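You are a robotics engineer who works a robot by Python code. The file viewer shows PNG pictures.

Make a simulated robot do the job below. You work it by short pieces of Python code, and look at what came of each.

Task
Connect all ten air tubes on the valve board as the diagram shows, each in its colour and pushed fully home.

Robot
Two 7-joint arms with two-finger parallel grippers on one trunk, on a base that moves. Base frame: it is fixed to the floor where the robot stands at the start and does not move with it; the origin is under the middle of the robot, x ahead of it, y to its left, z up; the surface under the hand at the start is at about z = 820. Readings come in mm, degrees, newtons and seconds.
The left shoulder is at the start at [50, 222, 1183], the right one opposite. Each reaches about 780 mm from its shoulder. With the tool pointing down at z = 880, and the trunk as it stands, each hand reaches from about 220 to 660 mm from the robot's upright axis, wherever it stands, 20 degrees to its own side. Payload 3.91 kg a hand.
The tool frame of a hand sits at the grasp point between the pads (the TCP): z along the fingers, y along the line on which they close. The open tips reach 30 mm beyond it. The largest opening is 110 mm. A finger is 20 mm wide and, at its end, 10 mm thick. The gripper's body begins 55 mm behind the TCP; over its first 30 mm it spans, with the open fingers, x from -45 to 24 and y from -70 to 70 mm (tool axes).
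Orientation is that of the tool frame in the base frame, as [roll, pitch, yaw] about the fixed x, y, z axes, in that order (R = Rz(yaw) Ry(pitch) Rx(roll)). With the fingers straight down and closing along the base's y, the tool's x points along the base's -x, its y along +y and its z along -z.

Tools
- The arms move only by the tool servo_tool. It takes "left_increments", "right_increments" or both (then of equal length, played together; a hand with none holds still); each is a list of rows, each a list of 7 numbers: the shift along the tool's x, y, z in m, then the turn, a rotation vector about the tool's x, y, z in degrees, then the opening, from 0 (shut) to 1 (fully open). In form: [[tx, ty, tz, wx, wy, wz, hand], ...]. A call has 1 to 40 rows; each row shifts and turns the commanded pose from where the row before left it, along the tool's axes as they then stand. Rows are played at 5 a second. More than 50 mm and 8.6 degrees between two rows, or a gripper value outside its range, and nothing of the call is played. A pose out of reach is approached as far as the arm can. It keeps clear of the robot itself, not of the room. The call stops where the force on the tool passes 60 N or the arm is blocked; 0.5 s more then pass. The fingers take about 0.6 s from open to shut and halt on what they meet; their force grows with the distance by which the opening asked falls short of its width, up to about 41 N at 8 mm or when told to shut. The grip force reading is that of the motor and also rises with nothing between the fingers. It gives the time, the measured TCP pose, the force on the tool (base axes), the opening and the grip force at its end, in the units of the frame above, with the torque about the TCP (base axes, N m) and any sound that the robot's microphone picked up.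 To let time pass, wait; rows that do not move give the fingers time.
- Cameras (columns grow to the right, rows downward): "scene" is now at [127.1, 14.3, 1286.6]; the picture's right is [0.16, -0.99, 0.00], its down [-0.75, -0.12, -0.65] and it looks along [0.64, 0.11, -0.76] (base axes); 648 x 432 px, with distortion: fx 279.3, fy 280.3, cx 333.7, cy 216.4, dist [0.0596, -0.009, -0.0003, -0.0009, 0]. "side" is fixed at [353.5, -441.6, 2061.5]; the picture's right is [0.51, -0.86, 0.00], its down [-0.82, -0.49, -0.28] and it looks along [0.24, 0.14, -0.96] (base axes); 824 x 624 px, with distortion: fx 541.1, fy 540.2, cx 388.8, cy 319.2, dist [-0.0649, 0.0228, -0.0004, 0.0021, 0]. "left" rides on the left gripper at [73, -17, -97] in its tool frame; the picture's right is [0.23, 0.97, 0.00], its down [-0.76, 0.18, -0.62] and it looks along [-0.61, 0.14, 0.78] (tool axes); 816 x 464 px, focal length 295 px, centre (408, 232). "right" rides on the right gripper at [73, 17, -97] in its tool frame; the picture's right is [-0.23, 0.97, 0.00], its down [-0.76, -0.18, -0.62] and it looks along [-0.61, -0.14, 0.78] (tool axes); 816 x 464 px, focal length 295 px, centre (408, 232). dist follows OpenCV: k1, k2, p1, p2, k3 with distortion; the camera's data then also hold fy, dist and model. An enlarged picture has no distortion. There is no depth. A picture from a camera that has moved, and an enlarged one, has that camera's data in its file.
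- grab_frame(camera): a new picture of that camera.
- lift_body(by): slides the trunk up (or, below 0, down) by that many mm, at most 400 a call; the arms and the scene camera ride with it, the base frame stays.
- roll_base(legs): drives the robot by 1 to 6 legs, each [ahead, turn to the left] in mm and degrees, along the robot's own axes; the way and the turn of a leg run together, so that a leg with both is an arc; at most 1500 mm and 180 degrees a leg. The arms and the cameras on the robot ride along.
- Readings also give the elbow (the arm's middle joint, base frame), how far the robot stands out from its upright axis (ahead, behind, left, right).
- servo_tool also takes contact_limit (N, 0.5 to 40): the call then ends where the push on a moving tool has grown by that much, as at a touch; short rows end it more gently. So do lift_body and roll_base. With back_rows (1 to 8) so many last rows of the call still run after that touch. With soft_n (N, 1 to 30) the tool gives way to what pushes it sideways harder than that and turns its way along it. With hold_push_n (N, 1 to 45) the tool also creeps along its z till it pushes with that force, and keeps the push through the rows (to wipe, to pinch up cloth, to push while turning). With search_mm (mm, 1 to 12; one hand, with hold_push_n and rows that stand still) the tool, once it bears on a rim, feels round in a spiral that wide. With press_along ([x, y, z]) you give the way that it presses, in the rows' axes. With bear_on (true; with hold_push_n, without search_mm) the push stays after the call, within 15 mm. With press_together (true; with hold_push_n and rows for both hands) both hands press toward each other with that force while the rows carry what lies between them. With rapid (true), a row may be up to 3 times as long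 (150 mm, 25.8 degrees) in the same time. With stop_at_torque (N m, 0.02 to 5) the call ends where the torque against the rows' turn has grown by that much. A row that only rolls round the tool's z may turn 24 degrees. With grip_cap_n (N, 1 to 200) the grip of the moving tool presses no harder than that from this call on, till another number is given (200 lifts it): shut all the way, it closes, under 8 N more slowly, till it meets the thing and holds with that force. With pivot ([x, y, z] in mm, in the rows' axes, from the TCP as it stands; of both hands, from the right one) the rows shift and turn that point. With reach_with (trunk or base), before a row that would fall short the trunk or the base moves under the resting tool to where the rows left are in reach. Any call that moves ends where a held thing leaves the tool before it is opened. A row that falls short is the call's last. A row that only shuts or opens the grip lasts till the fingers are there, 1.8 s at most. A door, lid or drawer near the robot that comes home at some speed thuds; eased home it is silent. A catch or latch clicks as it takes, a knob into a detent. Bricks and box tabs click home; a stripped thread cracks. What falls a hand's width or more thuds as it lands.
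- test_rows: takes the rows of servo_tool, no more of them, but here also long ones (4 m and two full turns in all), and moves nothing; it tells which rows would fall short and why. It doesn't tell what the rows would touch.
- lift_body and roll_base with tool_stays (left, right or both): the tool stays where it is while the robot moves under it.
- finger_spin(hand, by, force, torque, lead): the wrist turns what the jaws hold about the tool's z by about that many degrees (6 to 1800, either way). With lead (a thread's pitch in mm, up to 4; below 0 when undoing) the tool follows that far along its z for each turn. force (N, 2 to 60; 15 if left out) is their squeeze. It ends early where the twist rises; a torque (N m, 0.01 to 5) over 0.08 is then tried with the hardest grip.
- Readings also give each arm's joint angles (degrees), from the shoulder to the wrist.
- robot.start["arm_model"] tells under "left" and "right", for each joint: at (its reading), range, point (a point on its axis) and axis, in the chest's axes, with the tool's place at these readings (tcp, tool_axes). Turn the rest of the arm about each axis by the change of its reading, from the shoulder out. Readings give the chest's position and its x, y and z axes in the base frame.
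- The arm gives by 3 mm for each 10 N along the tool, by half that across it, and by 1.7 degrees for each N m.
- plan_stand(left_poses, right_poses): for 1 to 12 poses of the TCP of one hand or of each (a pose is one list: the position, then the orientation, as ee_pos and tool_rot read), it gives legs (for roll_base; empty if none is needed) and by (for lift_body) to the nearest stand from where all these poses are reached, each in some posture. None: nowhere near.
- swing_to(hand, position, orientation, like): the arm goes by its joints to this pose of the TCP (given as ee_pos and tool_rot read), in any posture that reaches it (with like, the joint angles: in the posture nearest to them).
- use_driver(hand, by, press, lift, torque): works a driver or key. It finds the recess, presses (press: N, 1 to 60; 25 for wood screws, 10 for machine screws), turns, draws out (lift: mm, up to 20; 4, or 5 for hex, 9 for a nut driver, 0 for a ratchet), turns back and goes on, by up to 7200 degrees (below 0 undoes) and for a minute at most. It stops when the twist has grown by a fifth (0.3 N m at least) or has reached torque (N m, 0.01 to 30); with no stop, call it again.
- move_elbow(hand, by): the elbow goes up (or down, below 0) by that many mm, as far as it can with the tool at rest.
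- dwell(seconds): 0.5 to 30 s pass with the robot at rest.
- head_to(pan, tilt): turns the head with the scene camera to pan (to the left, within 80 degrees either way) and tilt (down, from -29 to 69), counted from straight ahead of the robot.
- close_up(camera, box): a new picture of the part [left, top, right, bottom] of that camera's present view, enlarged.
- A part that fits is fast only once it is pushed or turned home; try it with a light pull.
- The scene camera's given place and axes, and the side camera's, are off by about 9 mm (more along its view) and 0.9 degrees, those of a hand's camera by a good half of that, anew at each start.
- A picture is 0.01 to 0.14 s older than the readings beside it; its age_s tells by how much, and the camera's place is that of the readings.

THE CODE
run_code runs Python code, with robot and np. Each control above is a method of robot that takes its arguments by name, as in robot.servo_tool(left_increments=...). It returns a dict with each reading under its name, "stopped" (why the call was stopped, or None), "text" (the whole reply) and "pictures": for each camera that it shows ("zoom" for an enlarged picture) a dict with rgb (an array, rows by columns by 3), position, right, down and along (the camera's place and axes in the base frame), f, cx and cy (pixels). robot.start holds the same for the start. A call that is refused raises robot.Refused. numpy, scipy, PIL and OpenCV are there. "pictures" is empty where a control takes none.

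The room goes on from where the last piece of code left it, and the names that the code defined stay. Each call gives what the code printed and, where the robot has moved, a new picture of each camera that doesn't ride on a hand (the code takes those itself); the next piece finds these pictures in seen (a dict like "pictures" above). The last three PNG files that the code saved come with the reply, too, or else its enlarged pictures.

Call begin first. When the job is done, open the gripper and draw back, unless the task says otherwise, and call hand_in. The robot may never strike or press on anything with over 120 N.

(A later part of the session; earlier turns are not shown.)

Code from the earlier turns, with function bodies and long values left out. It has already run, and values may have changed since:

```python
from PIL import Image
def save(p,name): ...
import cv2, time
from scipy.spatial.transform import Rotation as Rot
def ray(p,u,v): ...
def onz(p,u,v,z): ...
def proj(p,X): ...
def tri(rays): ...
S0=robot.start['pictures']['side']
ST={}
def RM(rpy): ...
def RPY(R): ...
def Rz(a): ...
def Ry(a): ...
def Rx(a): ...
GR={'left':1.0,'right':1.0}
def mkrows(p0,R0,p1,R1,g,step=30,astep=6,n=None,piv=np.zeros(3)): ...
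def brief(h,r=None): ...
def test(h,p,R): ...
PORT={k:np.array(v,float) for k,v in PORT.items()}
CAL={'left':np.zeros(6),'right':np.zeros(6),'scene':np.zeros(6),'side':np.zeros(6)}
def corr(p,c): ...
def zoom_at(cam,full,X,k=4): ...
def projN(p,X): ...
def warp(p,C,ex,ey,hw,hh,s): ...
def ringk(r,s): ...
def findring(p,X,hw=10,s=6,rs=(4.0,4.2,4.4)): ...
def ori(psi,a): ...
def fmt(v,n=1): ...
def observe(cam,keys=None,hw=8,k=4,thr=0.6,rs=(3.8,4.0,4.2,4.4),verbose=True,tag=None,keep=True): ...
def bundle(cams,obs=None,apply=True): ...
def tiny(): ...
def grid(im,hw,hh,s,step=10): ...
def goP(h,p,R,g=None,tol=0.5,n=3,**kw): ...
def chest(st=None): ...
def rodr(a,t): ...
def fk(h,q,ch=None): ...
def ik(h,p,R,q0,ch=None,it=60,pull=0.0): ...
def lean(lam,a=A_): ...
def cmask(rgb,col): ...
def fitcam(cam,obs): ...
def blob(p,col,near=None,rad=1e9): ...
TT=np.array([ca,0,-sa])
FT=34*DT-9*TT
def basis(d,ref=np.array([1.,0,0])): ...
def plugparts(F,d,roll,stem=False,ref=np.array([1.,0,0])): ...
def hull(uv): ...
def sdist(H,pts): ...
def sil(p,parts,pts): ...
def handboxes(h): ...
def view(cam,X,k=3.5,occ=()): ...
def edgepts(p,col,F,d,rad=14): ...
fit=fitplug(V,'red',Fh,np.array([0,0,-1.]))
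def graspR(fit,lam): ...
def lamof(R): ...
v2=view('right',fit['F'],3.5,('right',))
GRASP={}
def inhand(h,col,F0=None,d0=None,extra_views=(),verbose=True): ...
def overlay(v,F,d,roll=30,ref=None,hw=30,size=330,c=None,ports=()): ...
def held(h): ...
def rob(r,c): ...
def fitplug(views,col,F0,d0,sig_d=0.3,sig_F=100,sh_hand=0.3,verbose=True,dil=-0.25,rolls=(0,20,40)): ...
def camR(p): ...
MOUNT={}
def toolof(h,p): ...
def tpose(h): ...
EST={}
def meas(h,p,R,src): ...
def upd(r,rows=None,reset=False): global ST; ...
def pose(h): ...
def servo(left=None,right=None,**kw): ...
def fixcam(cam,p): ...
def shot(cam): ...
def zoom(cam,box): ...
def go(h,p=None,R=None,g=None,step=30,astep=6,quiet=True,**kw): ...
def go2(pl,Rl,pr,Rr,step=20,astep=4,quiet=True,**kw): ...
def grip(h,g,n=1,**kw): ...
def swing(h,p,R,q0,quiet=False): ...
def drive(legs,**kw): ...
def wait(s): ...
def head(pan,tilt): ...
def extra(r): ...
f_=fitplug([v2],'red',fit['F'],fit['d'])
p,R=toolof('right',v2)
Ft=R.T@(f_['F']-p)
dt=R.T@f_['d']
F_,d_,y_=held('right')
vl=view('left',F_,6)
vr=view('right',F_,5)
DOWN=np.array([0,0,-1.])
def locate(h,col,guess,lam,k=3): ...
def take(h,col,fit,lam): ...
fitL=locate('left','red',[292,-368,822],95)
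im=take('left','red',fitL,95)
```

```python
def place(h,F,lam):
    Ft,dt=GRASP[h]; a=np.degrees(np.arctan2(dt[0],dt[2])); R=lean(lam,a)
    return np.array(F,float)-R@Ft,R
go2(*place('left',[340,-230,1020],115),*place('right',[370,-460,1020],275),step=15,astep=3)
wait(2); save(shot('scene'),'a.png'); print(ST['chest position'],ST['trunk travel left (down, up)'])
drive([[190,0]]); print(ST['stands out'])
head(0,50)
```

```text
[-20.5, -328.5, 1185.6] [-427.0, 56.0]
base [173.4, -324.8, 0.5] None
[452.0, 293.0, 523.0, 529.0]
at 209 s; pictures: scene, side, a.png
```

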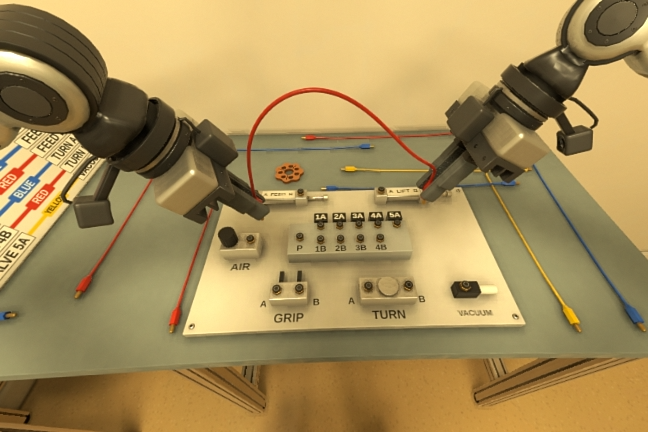

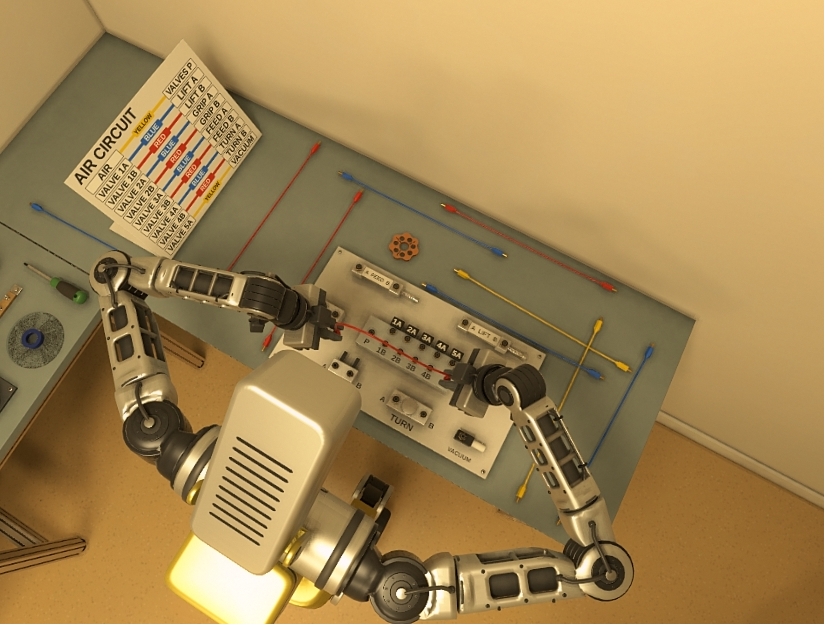

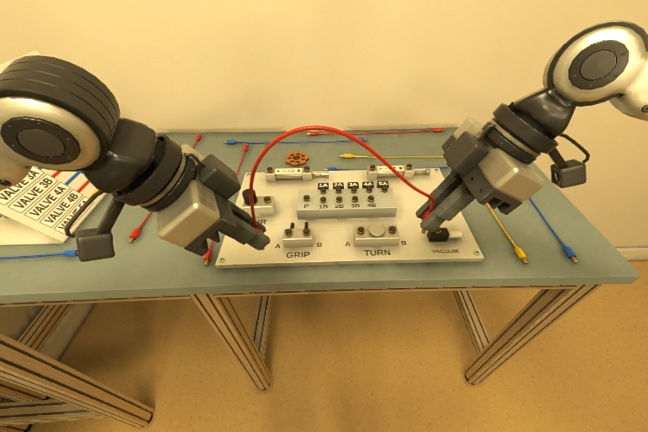

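```python
UP=np.array([0,0,1.])
def aim(h,key,size=300):
    X=PORT[key]; v=view(h,X+UP*6,5)
    sc,Y,r=findring(v,X,hw=5,rs=(3.8,4.0,4.2)); F_,d_,y_=held(h); tip=F_+13*d_
    print(key,'ring score %.2f'%sc,'off',fmt((Y-X)[:2]),'tip-ring',fmt(tip-Y))
    return sc,Y,overlay(v,F_,d_,30,y_,size=size,hw=26,c=(tip+Y)/2+UP*3,ports=[Y])
go2(*place('left',PORT['1B']+UP*60,115),*place('right',PORT['LB']+UP*80,285),step=15,astep=3)
go2(*place('left',PORT['1B']+UP*25,115),*place('right',PORT['LB']+UP*30,285),step=10,astep=3)
observe('left',keep=False); observe('right',keep=False)
s1,Y1,i1=aim('left','1B'); s2,Y2,i2=aim('right','LB')
Image.fromarray(np.hstack([i1,i2])).save('a.png'); print(ST['left_joint angles'],ST['right_joint angles'])
```

```text
left {'P': [-0.6, -0.1], '1B': [-0.7, 0.1], '2B': [-0.7, 0.5], '3B': [-0.5, 0.3], '4B': [-0.4, 0.7], '1A': [-1.2, 0.4], '5A': [-0.9, 1.7], 'TA': [-0.3, -0.8], 'TB': [-0.2, -1.3], 'FB': [-1.3, -0.1]}
right {'3B': [0.9, -0.5], '4B': [0.6, 0.1], '3A': [0.9, -0.7], '4A': [1.1, -0.5], '5A': [0.5, 0.3], 'TB': [-1.2, 1.3], 'LB': [1.3, 1.3]}
1B ring score 0.85 off [-0.6, 0.1] tip-ring [1.3, 0.2, 10.7]
LB ring score 0.92 off [1.3, 1.3] tip-ring [-2.8, -1.5, 17.6]
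[65.4, 37.0, -79.6, 112.1, 66.1, -63.1, 8.2] [77.5, 33.5, -83.0, 49.2, 111.9, -83.4, -92.7]
at 215 s; pictures: scene, side, a.png
```

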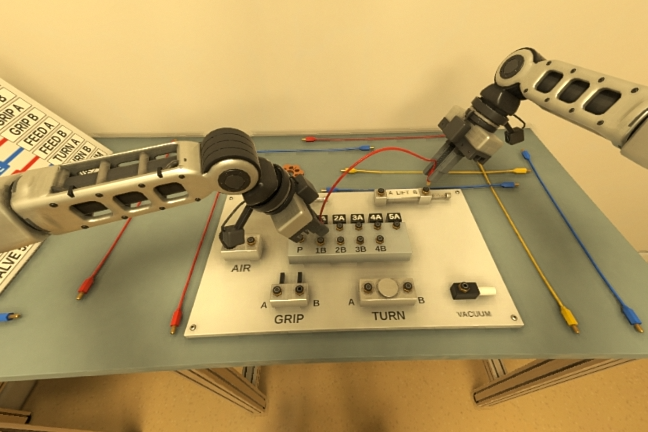

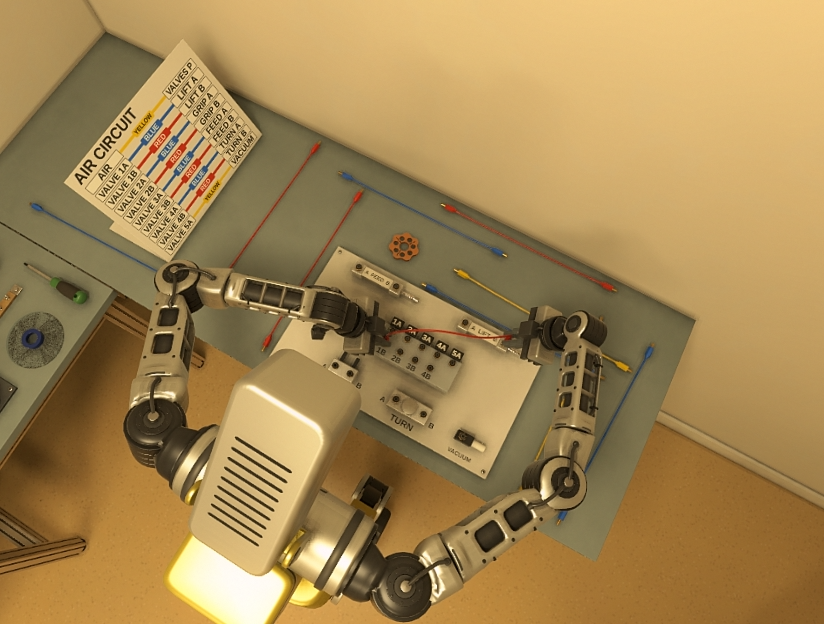

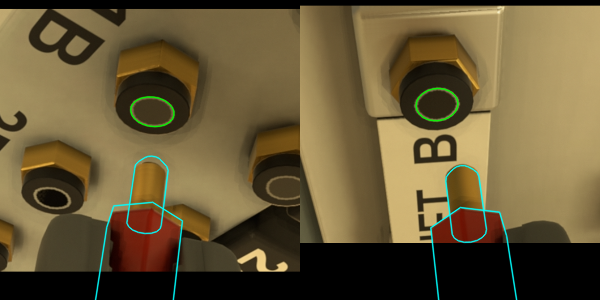

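```python
def state(h,Y,tag=''):
    F_,d_,y_=held(h); print(tag,'face-port',fmt(F_-Y),'F',ST[h+'_contact_force'],'M',ST[h+'_moment'],'w',ST[h+'_gripper_width'],'|',(ST['stopped'] or '')[:70]); 
def pic(h,Y,size=300,ov=True):
    v=view(h,Y+UP*5,5); F_,d_,y_=held(h)
    return overlay(v,F_,d_,30,y_,size=size,hw=22,c=Y+UP*3,ports=[Y]) if ov else overlay(v,F_+1e4,d_,size=size,hw=22,c=Y)
go('left',*place('left',Y1+UP*15.5,115),step=4); state('left',Y1); ia=pic('left',Y1)
p,R=pose('left')
r=go('left',p-UP*16,R,step=1,contact_limit=6); state('left',Y1); ib=pic('left',Y1)
Image.fromarray(np.hstack([ia,ib])).save('a.png')
```

```text
face-port [-0.4, 0.4, 15.7] F [-1.1, 0.4, 0.0] M [0.03, -0.07, 0.0] w 10.8 | 
left pos [591.2, -294.3, 921.0] rot [180.0, 29.9, 114.8] F [0.5, 1.2, 0.9] w 10.8 gf 40.6 stop stopped in row 8 (left hand): the force on the tool changed by as much as was asked; the commanded pose now lies on the row's line, as far along as the tool got
  >> stopped in row 8 (left hand): the force on the tool changed by as much as was asked; the commanded pose now lies on the row's line, as far along as the tool got
 face-port [-0.5, 1.0, 12.3] F [0.5, 1.2, 0.9] M [0.02, 0.03, -0.01] w 10.8 | stopped in row 8 (left hand): the force on the tool changed by as much
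at 218 s; pictures: scene, side, a.png
```

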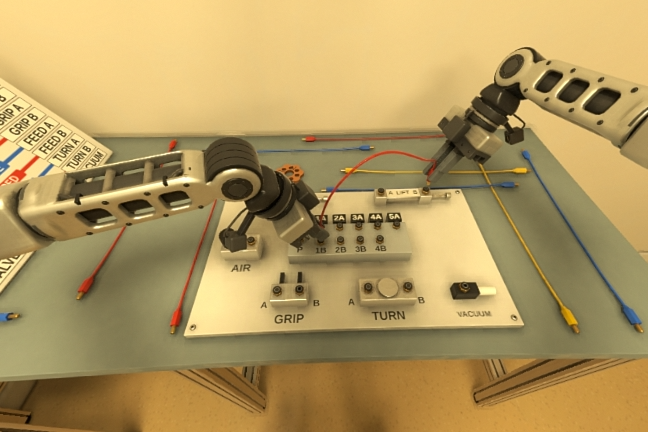

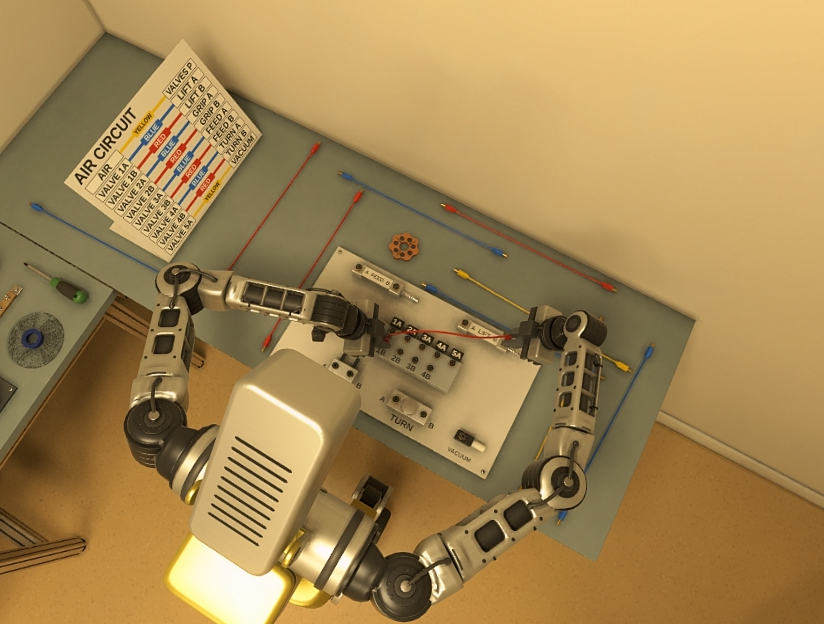

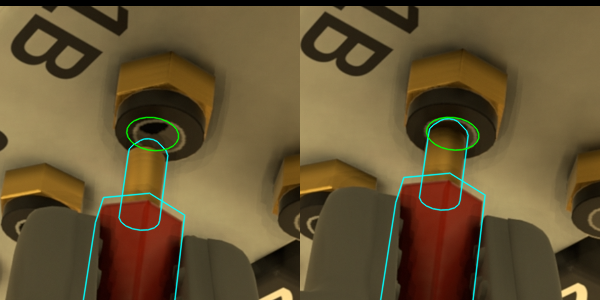

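```python
p,R=pose('left'); go('left',p+UP*1.5+R[:,1]*1.0,R); ia=pic('left',Y1); state('left',Y1)
dt=GRASP['left'][1]
r=servo(left=[[0,0,0,0,0,0,0]]*3,hold_push_n=20,search_mm=3,press_along=[float(x) for x in dt]); extra(r); state('left',Y1)
ib=pic('left',Y1); state('left',Y1)
Image.fromarray(np.hstack([ia,ib])).save('a.png')
```

```text
face-port [-0.2, 0.4, 13.0] F [-0.2, -0.1, 0.0] M [-0.01, 0.01, 0.0] w 10.8 | 
  >> the left tool went since the first touch: [-0.4, 1.5, -12.1] | heard: snap | stopped in row 3 (left hand): it sank and bears again, or is held from two sides; the commanded pose is now the measured one
 face-port [-0.7, 2.3, -1.1] F [-3.2, 1.3, 3.2] M [0.01, 0.07, -0.03] w 10.8 | stopped in row 3 (left hand): it sank and bears again, or is held from
 face-port [-0.9, 1.4, -0.0] F [-3.2, 1.3, 3.2] M [0.01, 0.07, -0.03] w 10.8 | stopped in row 3 (left hand): it sank and bears again, or is held from
at 221 s; pictures: scene, side, a.png
```

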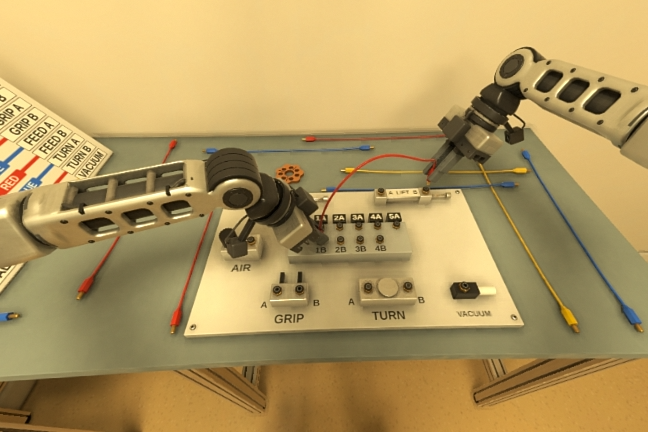

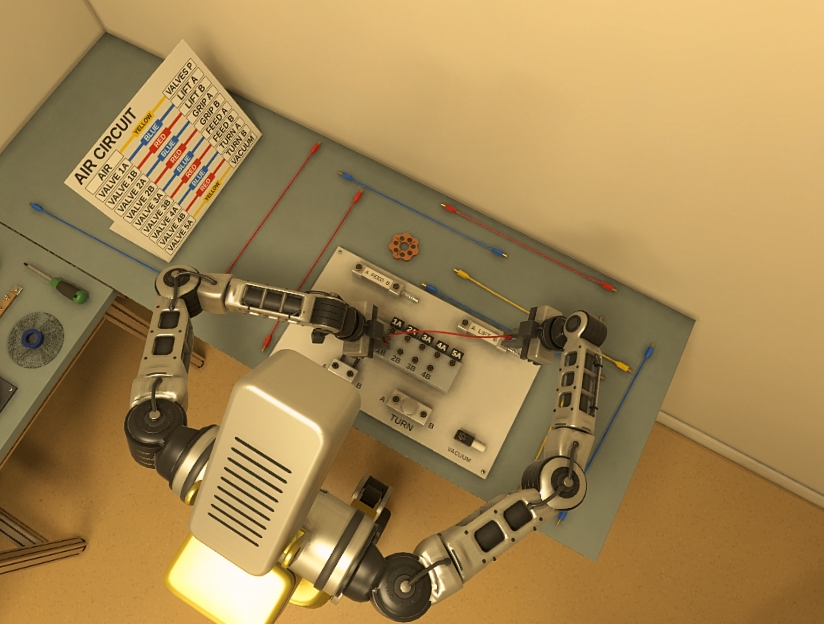

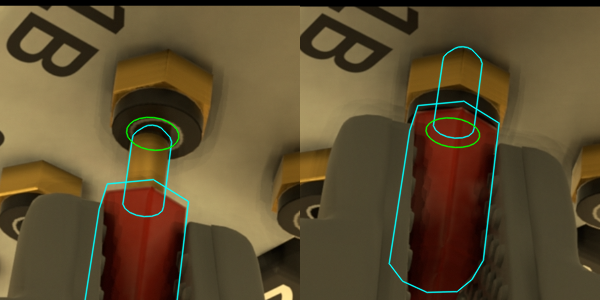

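```python
r=servo(left=[[0,0,0,0,0,0,0]]*5,hold_push_n=28,press_along=[float(x) for x in dt]); extra(r); shot('left'); state('left',Y1,'push')
for i in range(5):
    p,R=pose('left'); go('left',p+UP*0.7,R); wait(0.5); state('left',Y1,'pull')
    if ST['left_contact_force'][2]<-5: break
ia=pic('left',Y1)
p,R=pose('left'); go('left',p-UP*0.7*min(i,2),R); state('left',Y1,'relax')
grip('left',0.17); brief('left')
p,R=pose('left'); go('left',p+R@TT*22+UP*4,R,step=8)
ib=pic('left',Y1,ov=False)
go('left',pose('left')[0]+R@TT*25-UP*10,R,g=0.3,step=10)
v=view('left',Y1+UP*10,6,('left',)); fs=fitplug([v],'red',Y1,DOWN,sig_d=0.02,sig_F=2); print(fs['F']-Y1); save(v,'b.png')
Image.fromarray(np.hstack([ia,ib])).save('a.png')
```

```text
push face-port [-0.9, 1.7, -1.0] F [-5.7, 4.7, 28.4] M [0.06, 0.17, -0.03] w 10.8 | 
pull face-port [-0.9, 1.7, -0.3] F [-6.0, 5.4, 26.1] M [0.0, 0.19, -0.04] w 10.8 | 
pull face-port [-0.9, 1.7, 0.4] F [-6.1, 5.5, 24.8] M [0.06, 0.2, -0.09] w 10.8 | 
pull face-port [-0.9, 1.7, 1.1] F [-6.3, 6.3, 23.1] M [0.04, 0.19, -0.07] w 10.8 | 
pull face-port [-0.9, 1.7, 1.8] F [-5.9, 6.2, 22.3] M [0.07, 0.18, -0.02] w 10.8 | 
pull face-port [-0.8, 1.9, 1.1] F [-5.1, 4.7, 20.8] M [0.05, 0.21, -0.04] w 10.8 | 
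relax face-port [-0.9, 1.6, -0.8] F [-4.9, 5.2, 22.6] M [0.11, 0.2, -0.05] w 10.8 | 
left pos [590.7, -292.5, 907.0] rot [179.7, 31.0, 114.9] F [0.3, 0.2, 0.4] w 19.0 gf 0.0 stop None
left pos [583.2, -275.7, 899.5] rot [179.6, 31.2, 114.8] F [2.3, -5.7, -0.8] w 19.0 gf 0.2 stop None
left pos [575.8, -275.4, 898.7] rot [179.2, 34.8, 111.6] F [15.0, -44.9, 6.7] w 32.6 gf 0.0 stop None
fit F [595.7, -303.7, 875.2] d [-0.002, -0.002, -1.0] roll 6 [(169, 0.99, [-0.0, 0.0, -0.2])]
[ 0.1  0.1 -0.6]
at 231 s; pictures: scene, side, b.png, a.png
```

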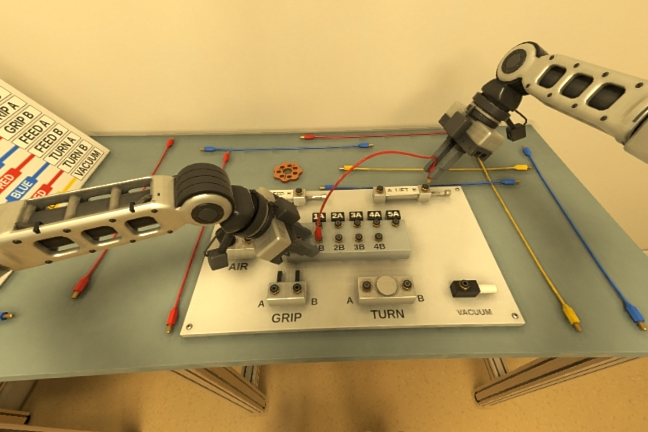

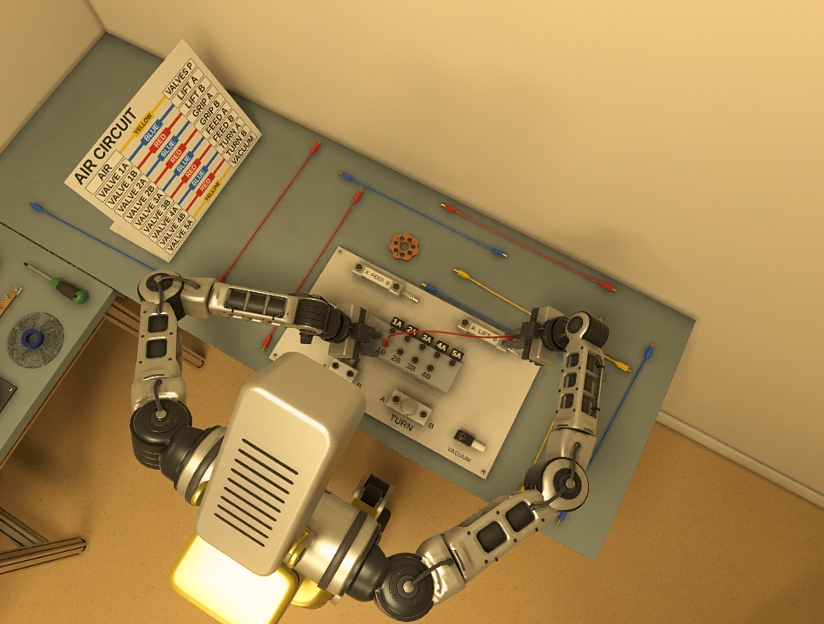

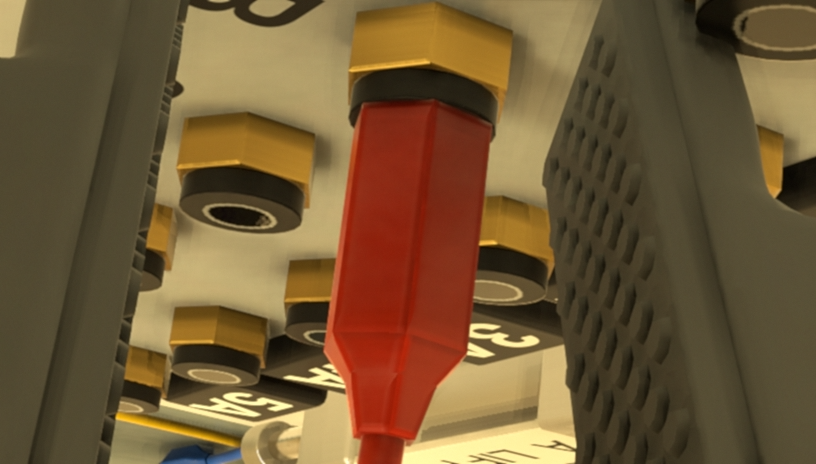

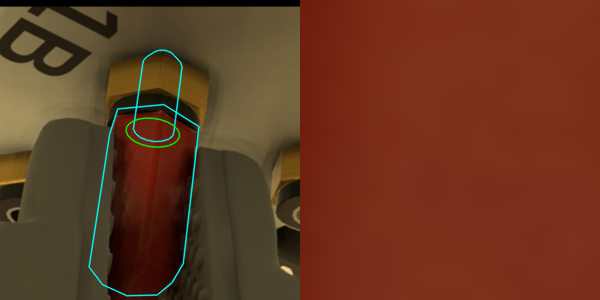

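```python
p,R=pose('left'); t=lean(115)@TT
r=servo(left=[list(R.T@(-t*6)/1000)+[0,0,0,GR['left']]]*4); brief('left')
p,R=pose('left'); r=servo(left=[list(R.T@(UP*6)/1000)+[0,0,0,GR['left']]]*4); brief('left')
EST['left']['v']=100; wait(0.5)
go('left',pose('left')[0]+t*40+UP*40,step=10); brief('left')
save(view('left',PORT['P']+[0,-20,0],3),'a.png'); save(view('scene',PORT['P'],4),'b.png')
```

```text
left pos [580.4, -279.5, 896.9] rot [179.1, 31.9, 113.8] F [-7.5, -4.7, 20.1] w 31.7 gf 0.1 stop None
left pos [585.6, -273.2, 911.3] rot [179.7, 30.6, 115.1] F [0.2, -0.5, 0.1] w 32.8 gf 0.1 stop None
left pos [566.6, -236.2, 951.4] rot [179.7, 30.6, 115.1] F [0.6, -0.6, -0.3] w 32.8 gf 0.0 stop None
at 236 s; pictures: scene, side, a.png, b.png
```

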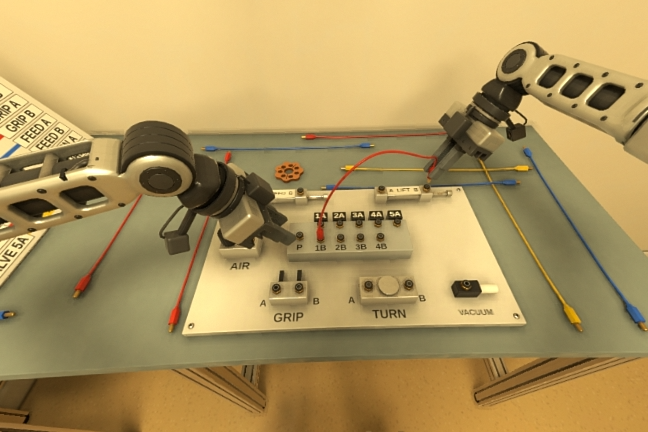

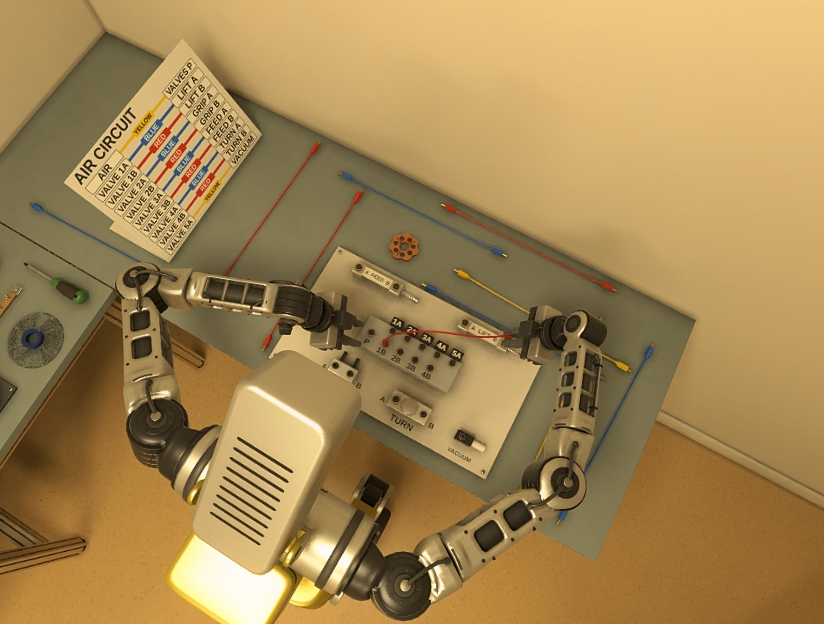

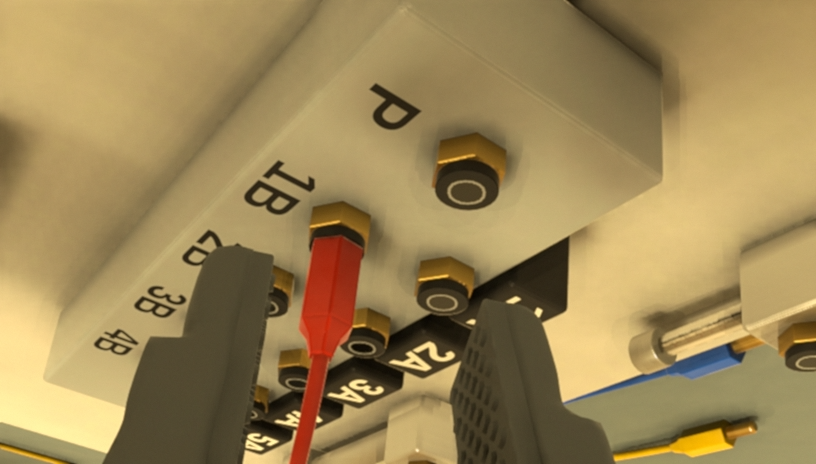

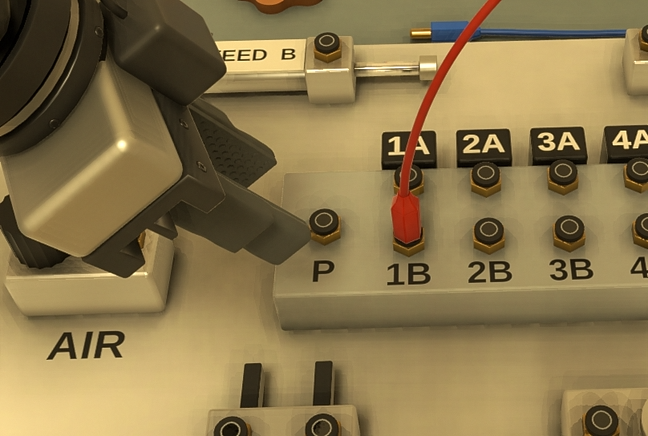

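```python
def nudge(h,v,n=1,still=0,**kw):
    p,R=pose(h); rows=[[float(x) for x in R.T@np.array(v,float)/1000/n]+[0,0,0,GR[h]]]*n+[[0,0,0,0,0,0,GR[h]]]*still
    return servo(**{h:rows},**kw)
def force(h): return np.array(ST[h+'_contact_force'],float)
def relax(h):
    for i in range(4):
        F=force(h)
        if np.linalg.norm(F)<2.5: break
        p,R=pose(h); Ft=R.T@F; v=R@(Ft*np.array([0.15,0.15,0.3])); v*=min(1,8/np.linalg.norm(v))
        nudge(h,v,still=3)
    EST[h]['v']=100.; wait(0.5); shot(h)
def seat(h,key,lam):
    go(h,*place(h,PORT[key]+UP*23,lam),step=8,contact_limit=6)
    sc,Y,i1=aim(h,key,200)
    if sc<0.6 or ST['stopped']: Image.fromarray(i1).save('a.png'); raise RuntimeError('no ring / contact')
    go(h,*place(h,Y+UP*17,lam),step=4)
    sc2,Y2,i1=aim(h,key,200)
    if sc2>0.7 and np.linalg.norm(Y2-Y)<2: Y=Y2
    go(h,*place(h,Y+UP*14.5,lam),step=3)
    r=servo(**{h:[[0,0,0,0,0,0,0]]*3},hold_push_n=24,search_mm=3,press_along=[float(x) for x in GRASP[h][1]]); extra(r)
    snap='snap' in r['text'].split('heard:')[-1] if 'heard:' in r['text'] else False
    shot(h); state(h,Y,'in'); i2=pic(h,Y,200)
    return snap,Y,np.hstack([i1,i2])
def pulltest(h,Y):
    relax(h); z0=held(h)[0][2]; f0=force(h)
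    nudge(h,UP*3.0,n=3,still=3); fp=force(h)
    nudge(h,-UP*7.0,n=4,still=3); fq=force(h)
    print('pull',fmt(fp),'push',fmt(fq)); relax(h); state(h,Y,'relaxed')
    return fp[2]<-3.5
def letgo(h,Y,col,back=45):
    grip(h,0.17); p,R=pose(h)
    r=go(h,p-R[:,2]*20+R@TT*6,R,step=6,contact_limit=6)
    if r['stopped']: raise RuntimeError('touch on the way out')
    r=go(h,p-R[:,2]*back+R@TT*30,R,step=8,contact_limit=6)
    if r['stopped']: raise RuntimeError('touch on the way out')
    grip(h,0.3)
    v=view(h,Y+UP*10,6,(h,)); fs=fitplug([v],col,Y,DOWN,sig_d=0.02,sig_F=0.5,verbose=False); print('seat',fmt(fs['F']-Y),fs['q'])
    return overlay(v,Y+1e4,DOWN,size=200,hw=24,c=Y+UP*8)
snap,Y,im=seat('right','LB',285); print(snap)
if snap and pulltest('right',Y): im=np.hstack([im,letgo('right',Y,'red')])
Image.fromarray(im).save('a.png')
```

```text
LB ring score 0.90 off [0.6, 1.0] tip-ring [-0.4, -0.8, 9.8]
LB ring score 0.53 off [-0.0, 1.8] tip-ring [0.7, -0.9, 3.7]
  >> the right tool went since the first touch: [0.3, -0.3, -6.3] | heard: snap | stopped in row 3 (right hand): it sank and bears again, or is held from two sides; the commanded pose is now the measured one
in face-port [0.7, -1.9, 1.9] F [-2.1, -0.2, 1.2] M [0.04, 0.13, 0.01] w 11.2 | stopped in row 3 (right hand): it sank and bears again, or is held fro
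True
pull [-3.1, 0.0, -4.4] push [-4.5, -2.4, 8.3]
relaxed face-port [0.0, -2.8, 2.3] F [-1.0, 1.7, 2.9] M [0.08, 0.05, -0.01] w 11.2 | 
seat [0.2, -0.2, -0.1] [(180, 0.97, [0.1, 0.0, -0.2])]
at 261 s; pictures: scene, side, a.png
```

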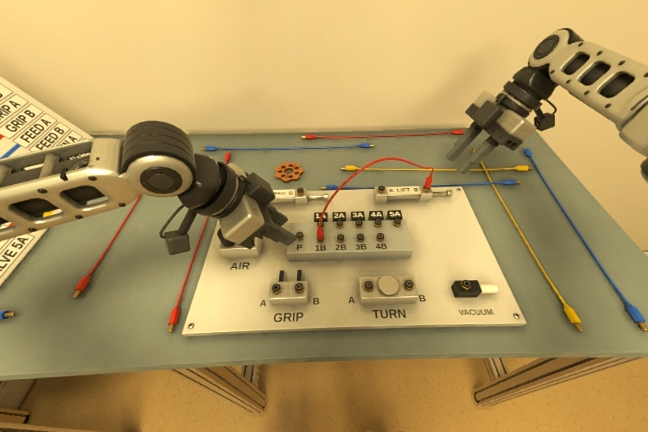

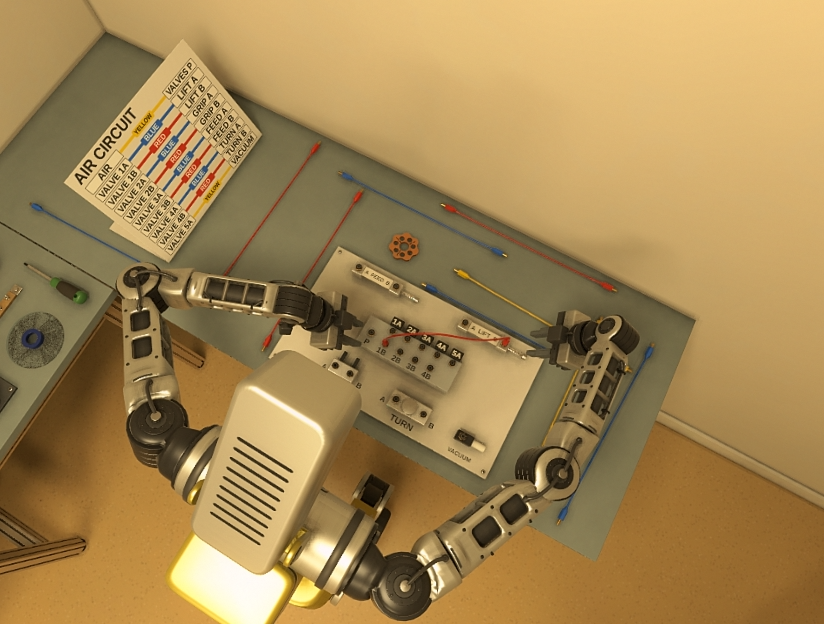

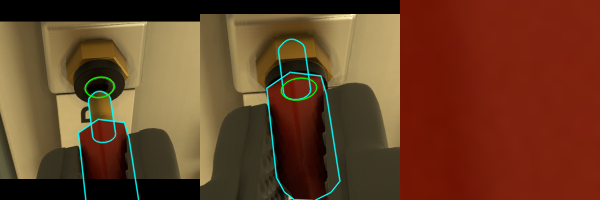

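```python
def crop(v,X,hw=24,size=200,upright=True):
    sc=v['f']/((X-v['position'])@v['along']); cc=projN(v,X); k=size/2/(hw*sc); ang=0
    if upright:
        u=projN(v,X+UP*5)-cc; ang=np.degrees(np.arctan2(u[0],-u[1]))
    M=cv2.getRotationMatrix2D((float(cc[0]),float(cc[1])),float(ang),float(k)); M[:,2]+=size/2-cc
    return cv2.warpAffine(v['rgb'],M,(size,size),flags=cv2.INTER_AREA if k<1 else cv2.INTER_CUBIC)
def letgo(h,Y,col,back=45):
    grip(h,0.17); p,R=pose(h)
    r=go(h,p-R[:,2]*20+R@TT*6,R,step=6,contact_limit=6)
    if r['stopped']: raise RuntimeError('touch on the way out')
    r=go(h,p-R[:,2]*back+R@TT*30,R,step=8,contact_limit=6)
    if r['stopped']: raise RuntimeError('touch on the way out')
    return crop(view(h,Y+UP*8,6),Y+UP*8)
go('right',*place('right',PORT['LB']+lean(285)@TT*50+UP*22,285),step=8,contact_limit=6)
go('left',*place('left',PORT['1B']+lean(115)@TT*50+UP*26,115),step=8,contact_limit=6)
ims=[crop(view(h,PORT[k]+UP*5,6),PORT[k]+UP*5,16,300) for h,k in(('left','1B'),('right','LB'),('scene','LB'))]
Image.fromarray(np.hstack(ims)).save('a.png')
for h,k in(('left','1B'),('right','LB')):
    v=view(h,PORT[k]+UP*10,6,(h,)); fs=fitplug([v],'red',PORT[k],DOWN,sig_d=0.02,sig_F=5); print(fs['F']-PORT[k])
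```

```text
fit F [595.4, -303.2, 875.9] d [0.0, 0.004, -1.0] roll 6 [(179, 0.98, [-0.0, 0.0, -0.2])]
[-0.9  0.7  0. ]
fit F [736.3, -537.0, 871.9] d [0.004, -0.0, -1.0] roll 14 [(152, 0.98, [0.0, 0.0, -0.2])]
[ 1.3 -1.6  1.2]
at 264 s; pictures: scene, side, a.png
```

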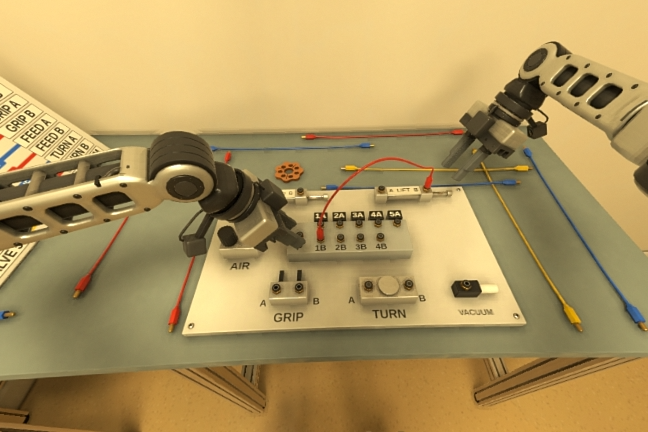

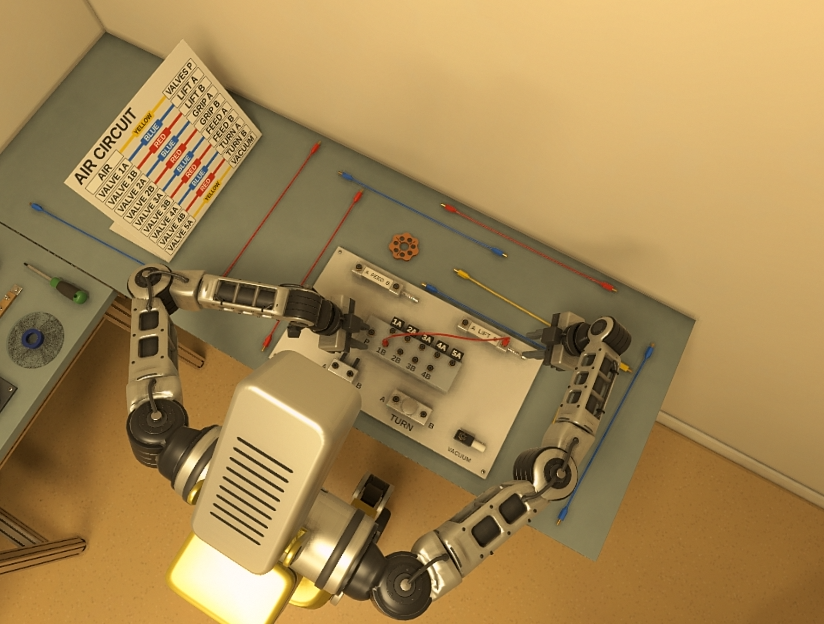

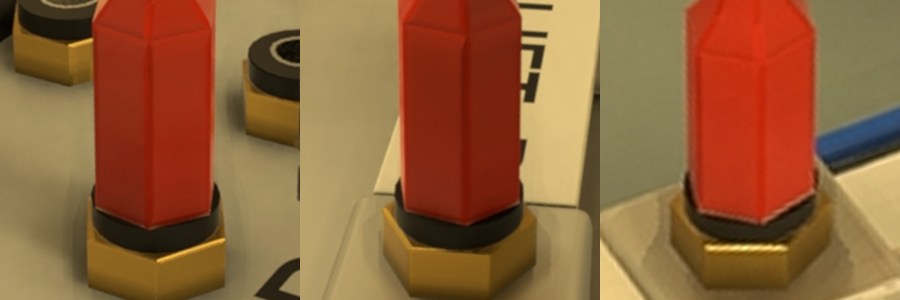

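```python
def vert(camaz): return ori(camaz+180,0)
def camaz(h): x=pose(h)[1][:,0]; return np.degrees(np.arctan2(x[1],x[0]))%360
def unit(az): return np.array([np.cos(np.radians(az)),np.sin(np.radians(az)),0])
def turn_to(h,p,az0,az1,**kw):
    n=int(np.ceil(abs(az1-az0)/90)) or 1; p0=pose(h)[0]
    for i in range(1,n+1): r=go(h,p0+(np.array(p,float)-p0)*i/n,vert(az0+(az1-az0)*i/n),**kw)
    return r
def sidepos(u,v,z=826): return onz(corr(S0,CAL['side']),u,v,z)
def pick_table(h,col,Fg,tipaz,cam,along=-11,g=0.28,zs=930):
    Fg=np.array(Fg,float); d=unit(tipaz); R=vert(cam); off=R[:,0]*15
    go(h,[*(Fg-11*d+off)[:2],zs],R,g=0.7,contact_limit=None) if False else go(h,[*(Fg-11*d+off)[:2],zs],R,g=0.7)
    f=shot(h); z=zoom_at(h,f,Fg-11*d,3); b,w=blob(z,col,proj(z,Fg-11*d),110); X=onz(z,*b,826); F0=X+11*d; print('blob',fmt(X))
    ft=fitplug([view(h,X,4,(h,))],col,F0,d,sig_d=0.15,sig_F=1.5)
    if ft['q'][0][1]<0.75: Image.fromarray(ft['im']).save('a.png'); raise RuntimeError('bad fit')
    v=shot(h); F=ft['F']; F=v['position']+(F-v['position'])*(826-v['position'][2])/(F[2]-v['position'][2])
    az=np.degrees(np.arctan2(ft['d'][1],ft['d'][0])); daz=(az-tipaz+180)%360-180; R=vert(cam+daz); T=F+along*unit(az)
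    go(h,[T[0],T[1],875],R,g=g,step=15)
    r=go(h,[T[0],T[1],852],R,step=4,contact_limit=5)
    grip(h,0); print('width',ST[h+'_gripper_width'],ST[h+'_grip_force'],ST[h+'_contact_force'])
    return np.hstack([ft['im'],crop(view(h,F,4),F,30,200,False)])
go2([520,-120,1050],lean(110,20),[560,-660,1050],lean(270,20))
print(sidepos(180,283),sidepos(33,205))
go('left',[470,150,1000],vert(90))
Fg=sidepos(176,281); im=pick_table('left','blue',Fg,273,93)
Image.fromarray(im).save('a.png'); print(ST['left_joint angles'],ST['left_elbow'])
```

```text
[480.2 208.2 826. ] [454.6 672.8 826. ]
blob [479.6, 229.6, 826.0]
fit F [480.1, 217.7, 827.7] d [0.055, -0.998, -0.014] roll 0 [(218, 1.0, [0.0, -0.1, -0.1])]
width 12.6 41.1 [-0.2, -0.1, -1.0]
[54.7, 92.3, -82.9, 90.1, 91.4, -61.7, -89.5] [225.9, 195.3, 1177.8]
at 275 s; pictures: scene, side, a.png
```

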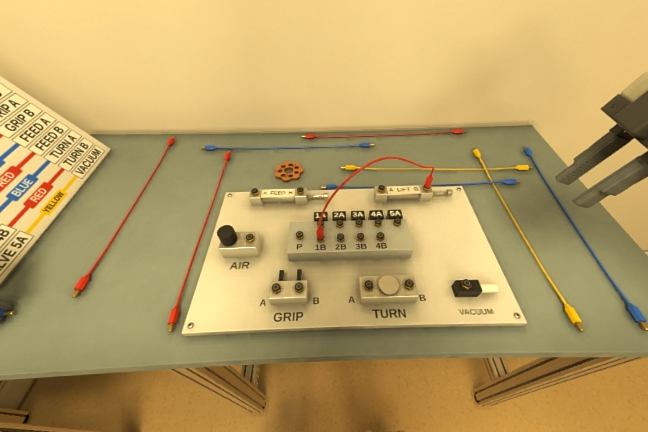

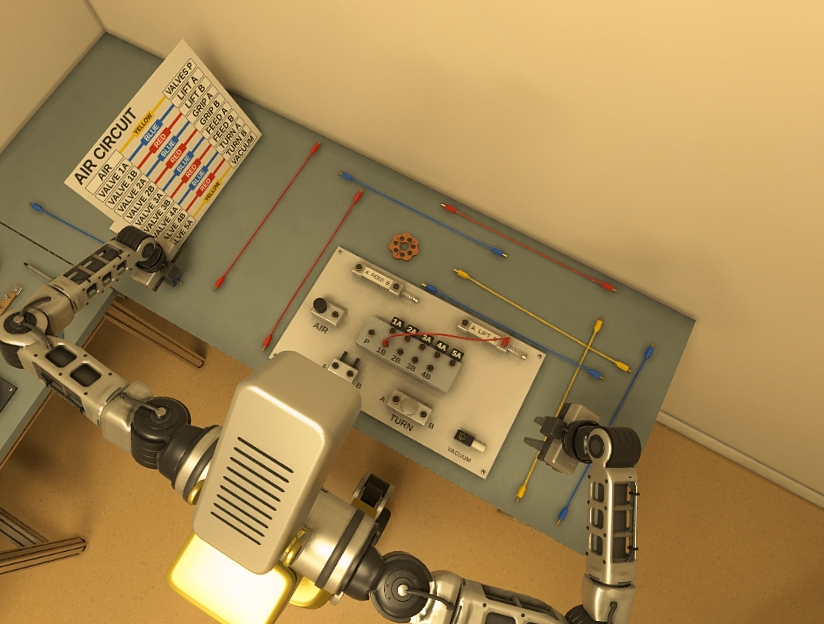

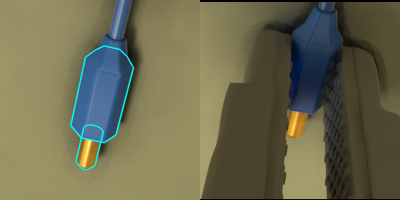

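```python
go('left',[470,200,920],step=12); go('left',[465,90,1100],step=20); go('left',[460,20,1290],step=20)
go('right',[490,-600,1060],lean(260))
drive([[-193,0]])
turn_to('left',[310,-240,1280],93,215,step=20,astep=4); wait(2); print(ST['left_joint angles'])
head(0,50)
def findhang(col,guess):
    fs=shot('scene'); zs=zoom_at('scene',fs,np.array(guess,float),2.5); bs,_=blob(zs,col,proj(zs,np.array(guess,float)),170)
    return onz(zs,*bs,guess[2])
G=findhang('blue',[250,-290,870]); print(G); tiny()
```

```text
base [-18.5, -328.4, 0.4] None
left pos [305.7, -208.8, 1281.1] rot [-179.7, 0.0, -158.3] F [-0.4, 0.0, -1.7] w 10.5 gf 40.9 stop None
  >> left hand out of reach, approached as far as the arm can: row 13 (row 13: joint 2 at its end (1 is at the shoulder); short by 5.0 mm and 2.0 degrees)
[-46.1, 146.6, 92.9, 98.4, 132.1, -108.7, 94.7]
[ 227.9 -228.2  870. ]
at 298 s; pictures: scene, side, t.png
```

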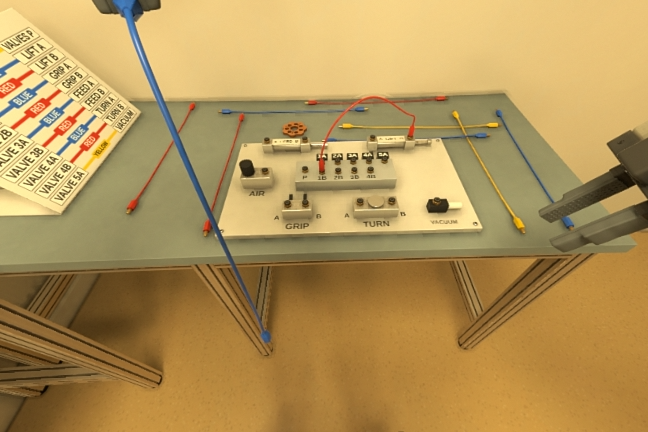

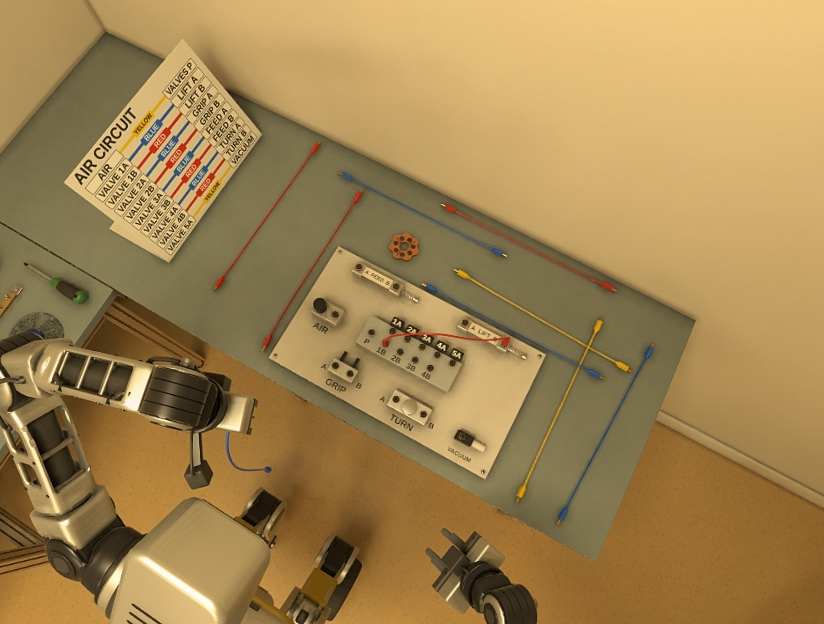

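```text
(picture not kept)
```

```python
for p_ in ([375,-210,1260],[320,-150,1010]):
    q,e,el=ik('left',np.array(p_,float),vert(215),ST['left_joint angles']); print(fmt(q,0),e,el)
go('left',[375,-210,1260],vert(215),step=12,astep=3); wait(2)
G=findhang('blue',[300,-245,845]); print(G)
fitR=locate('right','blue',G,255)
im=take('right','blue',fitR,255)
Image.fromarray(np.hstack([fitR['im'],im])).save('a.png'); print(ST['right_joint angles'])
```

```text
[-52.0, 146.0, 90.0, 88.0, 123.0, -108.0, 99.0] 27.610486053938196 [ 231.6   46.2 1340.6]
[-65.0, 130.0, 66.0, 127.0, 100.0, -77.0, 108.0] 0.2601927360995049 [ 217.   112.3 1262.1]
left pos [312.3, -210.5, 1280.0] rot [-179.5, -0.1, -157.1] F [-0.1, 0.6, -0.5] w 10.5 gf 40.9 stop None
  >> left hand out of reach, approached as far as the arm can: row 1 (row 1: joint 2 at its end (1 is at the shoulder); short by 5.0 mm and 1.0 degrees)
[ 239.2 -233.2  845. ]
right pos [264.9, -498.0, 1001.5] rot [179.7, 29.9, -102.0] F [-0.2, -1.2, 0.4] w 109.7 gf 0.1 stop None
  >> right hand out of reach, approached as far as the arm can: row 5 (row 5: joint 4 at its end (1 is at the shoulder); short by 19.0 mm and 0.0 degrees)
blob [234.3, -236.6, 858.7] [0.4, 0.4]
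right pos [265.4, -473.2, 990.9] rot [179.5, 29.9, -102.3] F [0.1, 0.6, 0.7] w 109.7 gf 0.1 stop None
  >> right hand out of reach, approached as far as the arm can: row 2 (row 2: joint 4 at its end (1 is at the shoulder); short by 27.0 mm and 1.0 degrees)
right pos [267.4, -469.3, 988.1] rot [179.4, 29.9, -102.2] F [0.2, -0.5, 0.9] w 109.7 gf 0.0 stop None
  >> right hand out of reach, approached as far as the arm can: row 1 (row 1: joint 4 at its end (1 is at the shoulder); short by 23.0 mm and 0.0 degrees)
fit F [233.5, -231.9, 844.1] d [-0.01, -0.003, -1.0] roll 14 [(221, 1.0, [-0.1, -0.0, -0.3]), (225, 1.0, [0.1, 0.0, -0.3])]
right pos [266.3, -467.3, 987.0] rot [179.0, 29.8, -103.2] F [0.5, 0.1, -1.4] w 109.7 gf 0.1 stop None
  >> right hand out of reach, approached as far as the arm can: row 1 (row 1: joint 4 at its end (1 is at the shoulder); short by 27.0 mm and 4.0 degrees)
right pos [266.2, -462.6, 984.4] rot [179.0, 29.7, -103.5] F [-0.5, 0.8, 0.2] w 39.7 gf 0.0 stop None
  >> right hand out of reach, approached as far as the arm can: row 1 (row 1: joint 4 at its end (1 is at the shoulder); short by 27.0 mm and 4.0 degrees)
right pos [266.5, -453.7, 980.1] rot [178.8, 29.7, -104.6] F [-0.3, -0.3, 0.3] w 39.7 gf 0.2 stop None
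  >> right hand out of reach, approached as far as the arm can: row 2 (row 2: joint 4 at its end (1 is at the shoulder); short by 10.0 mm and 1.0 degrees)
pre [-111.6, 83.8, 222.0] [0.498, -0.015, 0.867] [(105, 1.0, [-0.0, 0.0, -0.2])]
pre [8.2, -0.8, 34.6] [0.512, -0.025, 0.859] [(178, 0.84, [0.0, -0.2, -0.3])]
lam 256 width 12.4 gf 40.8
[59.5, 16.1, -95.5, 122.8, 42.6, -68.6, 33.7]
at 311 s; pictures: scene, side, a.png
```

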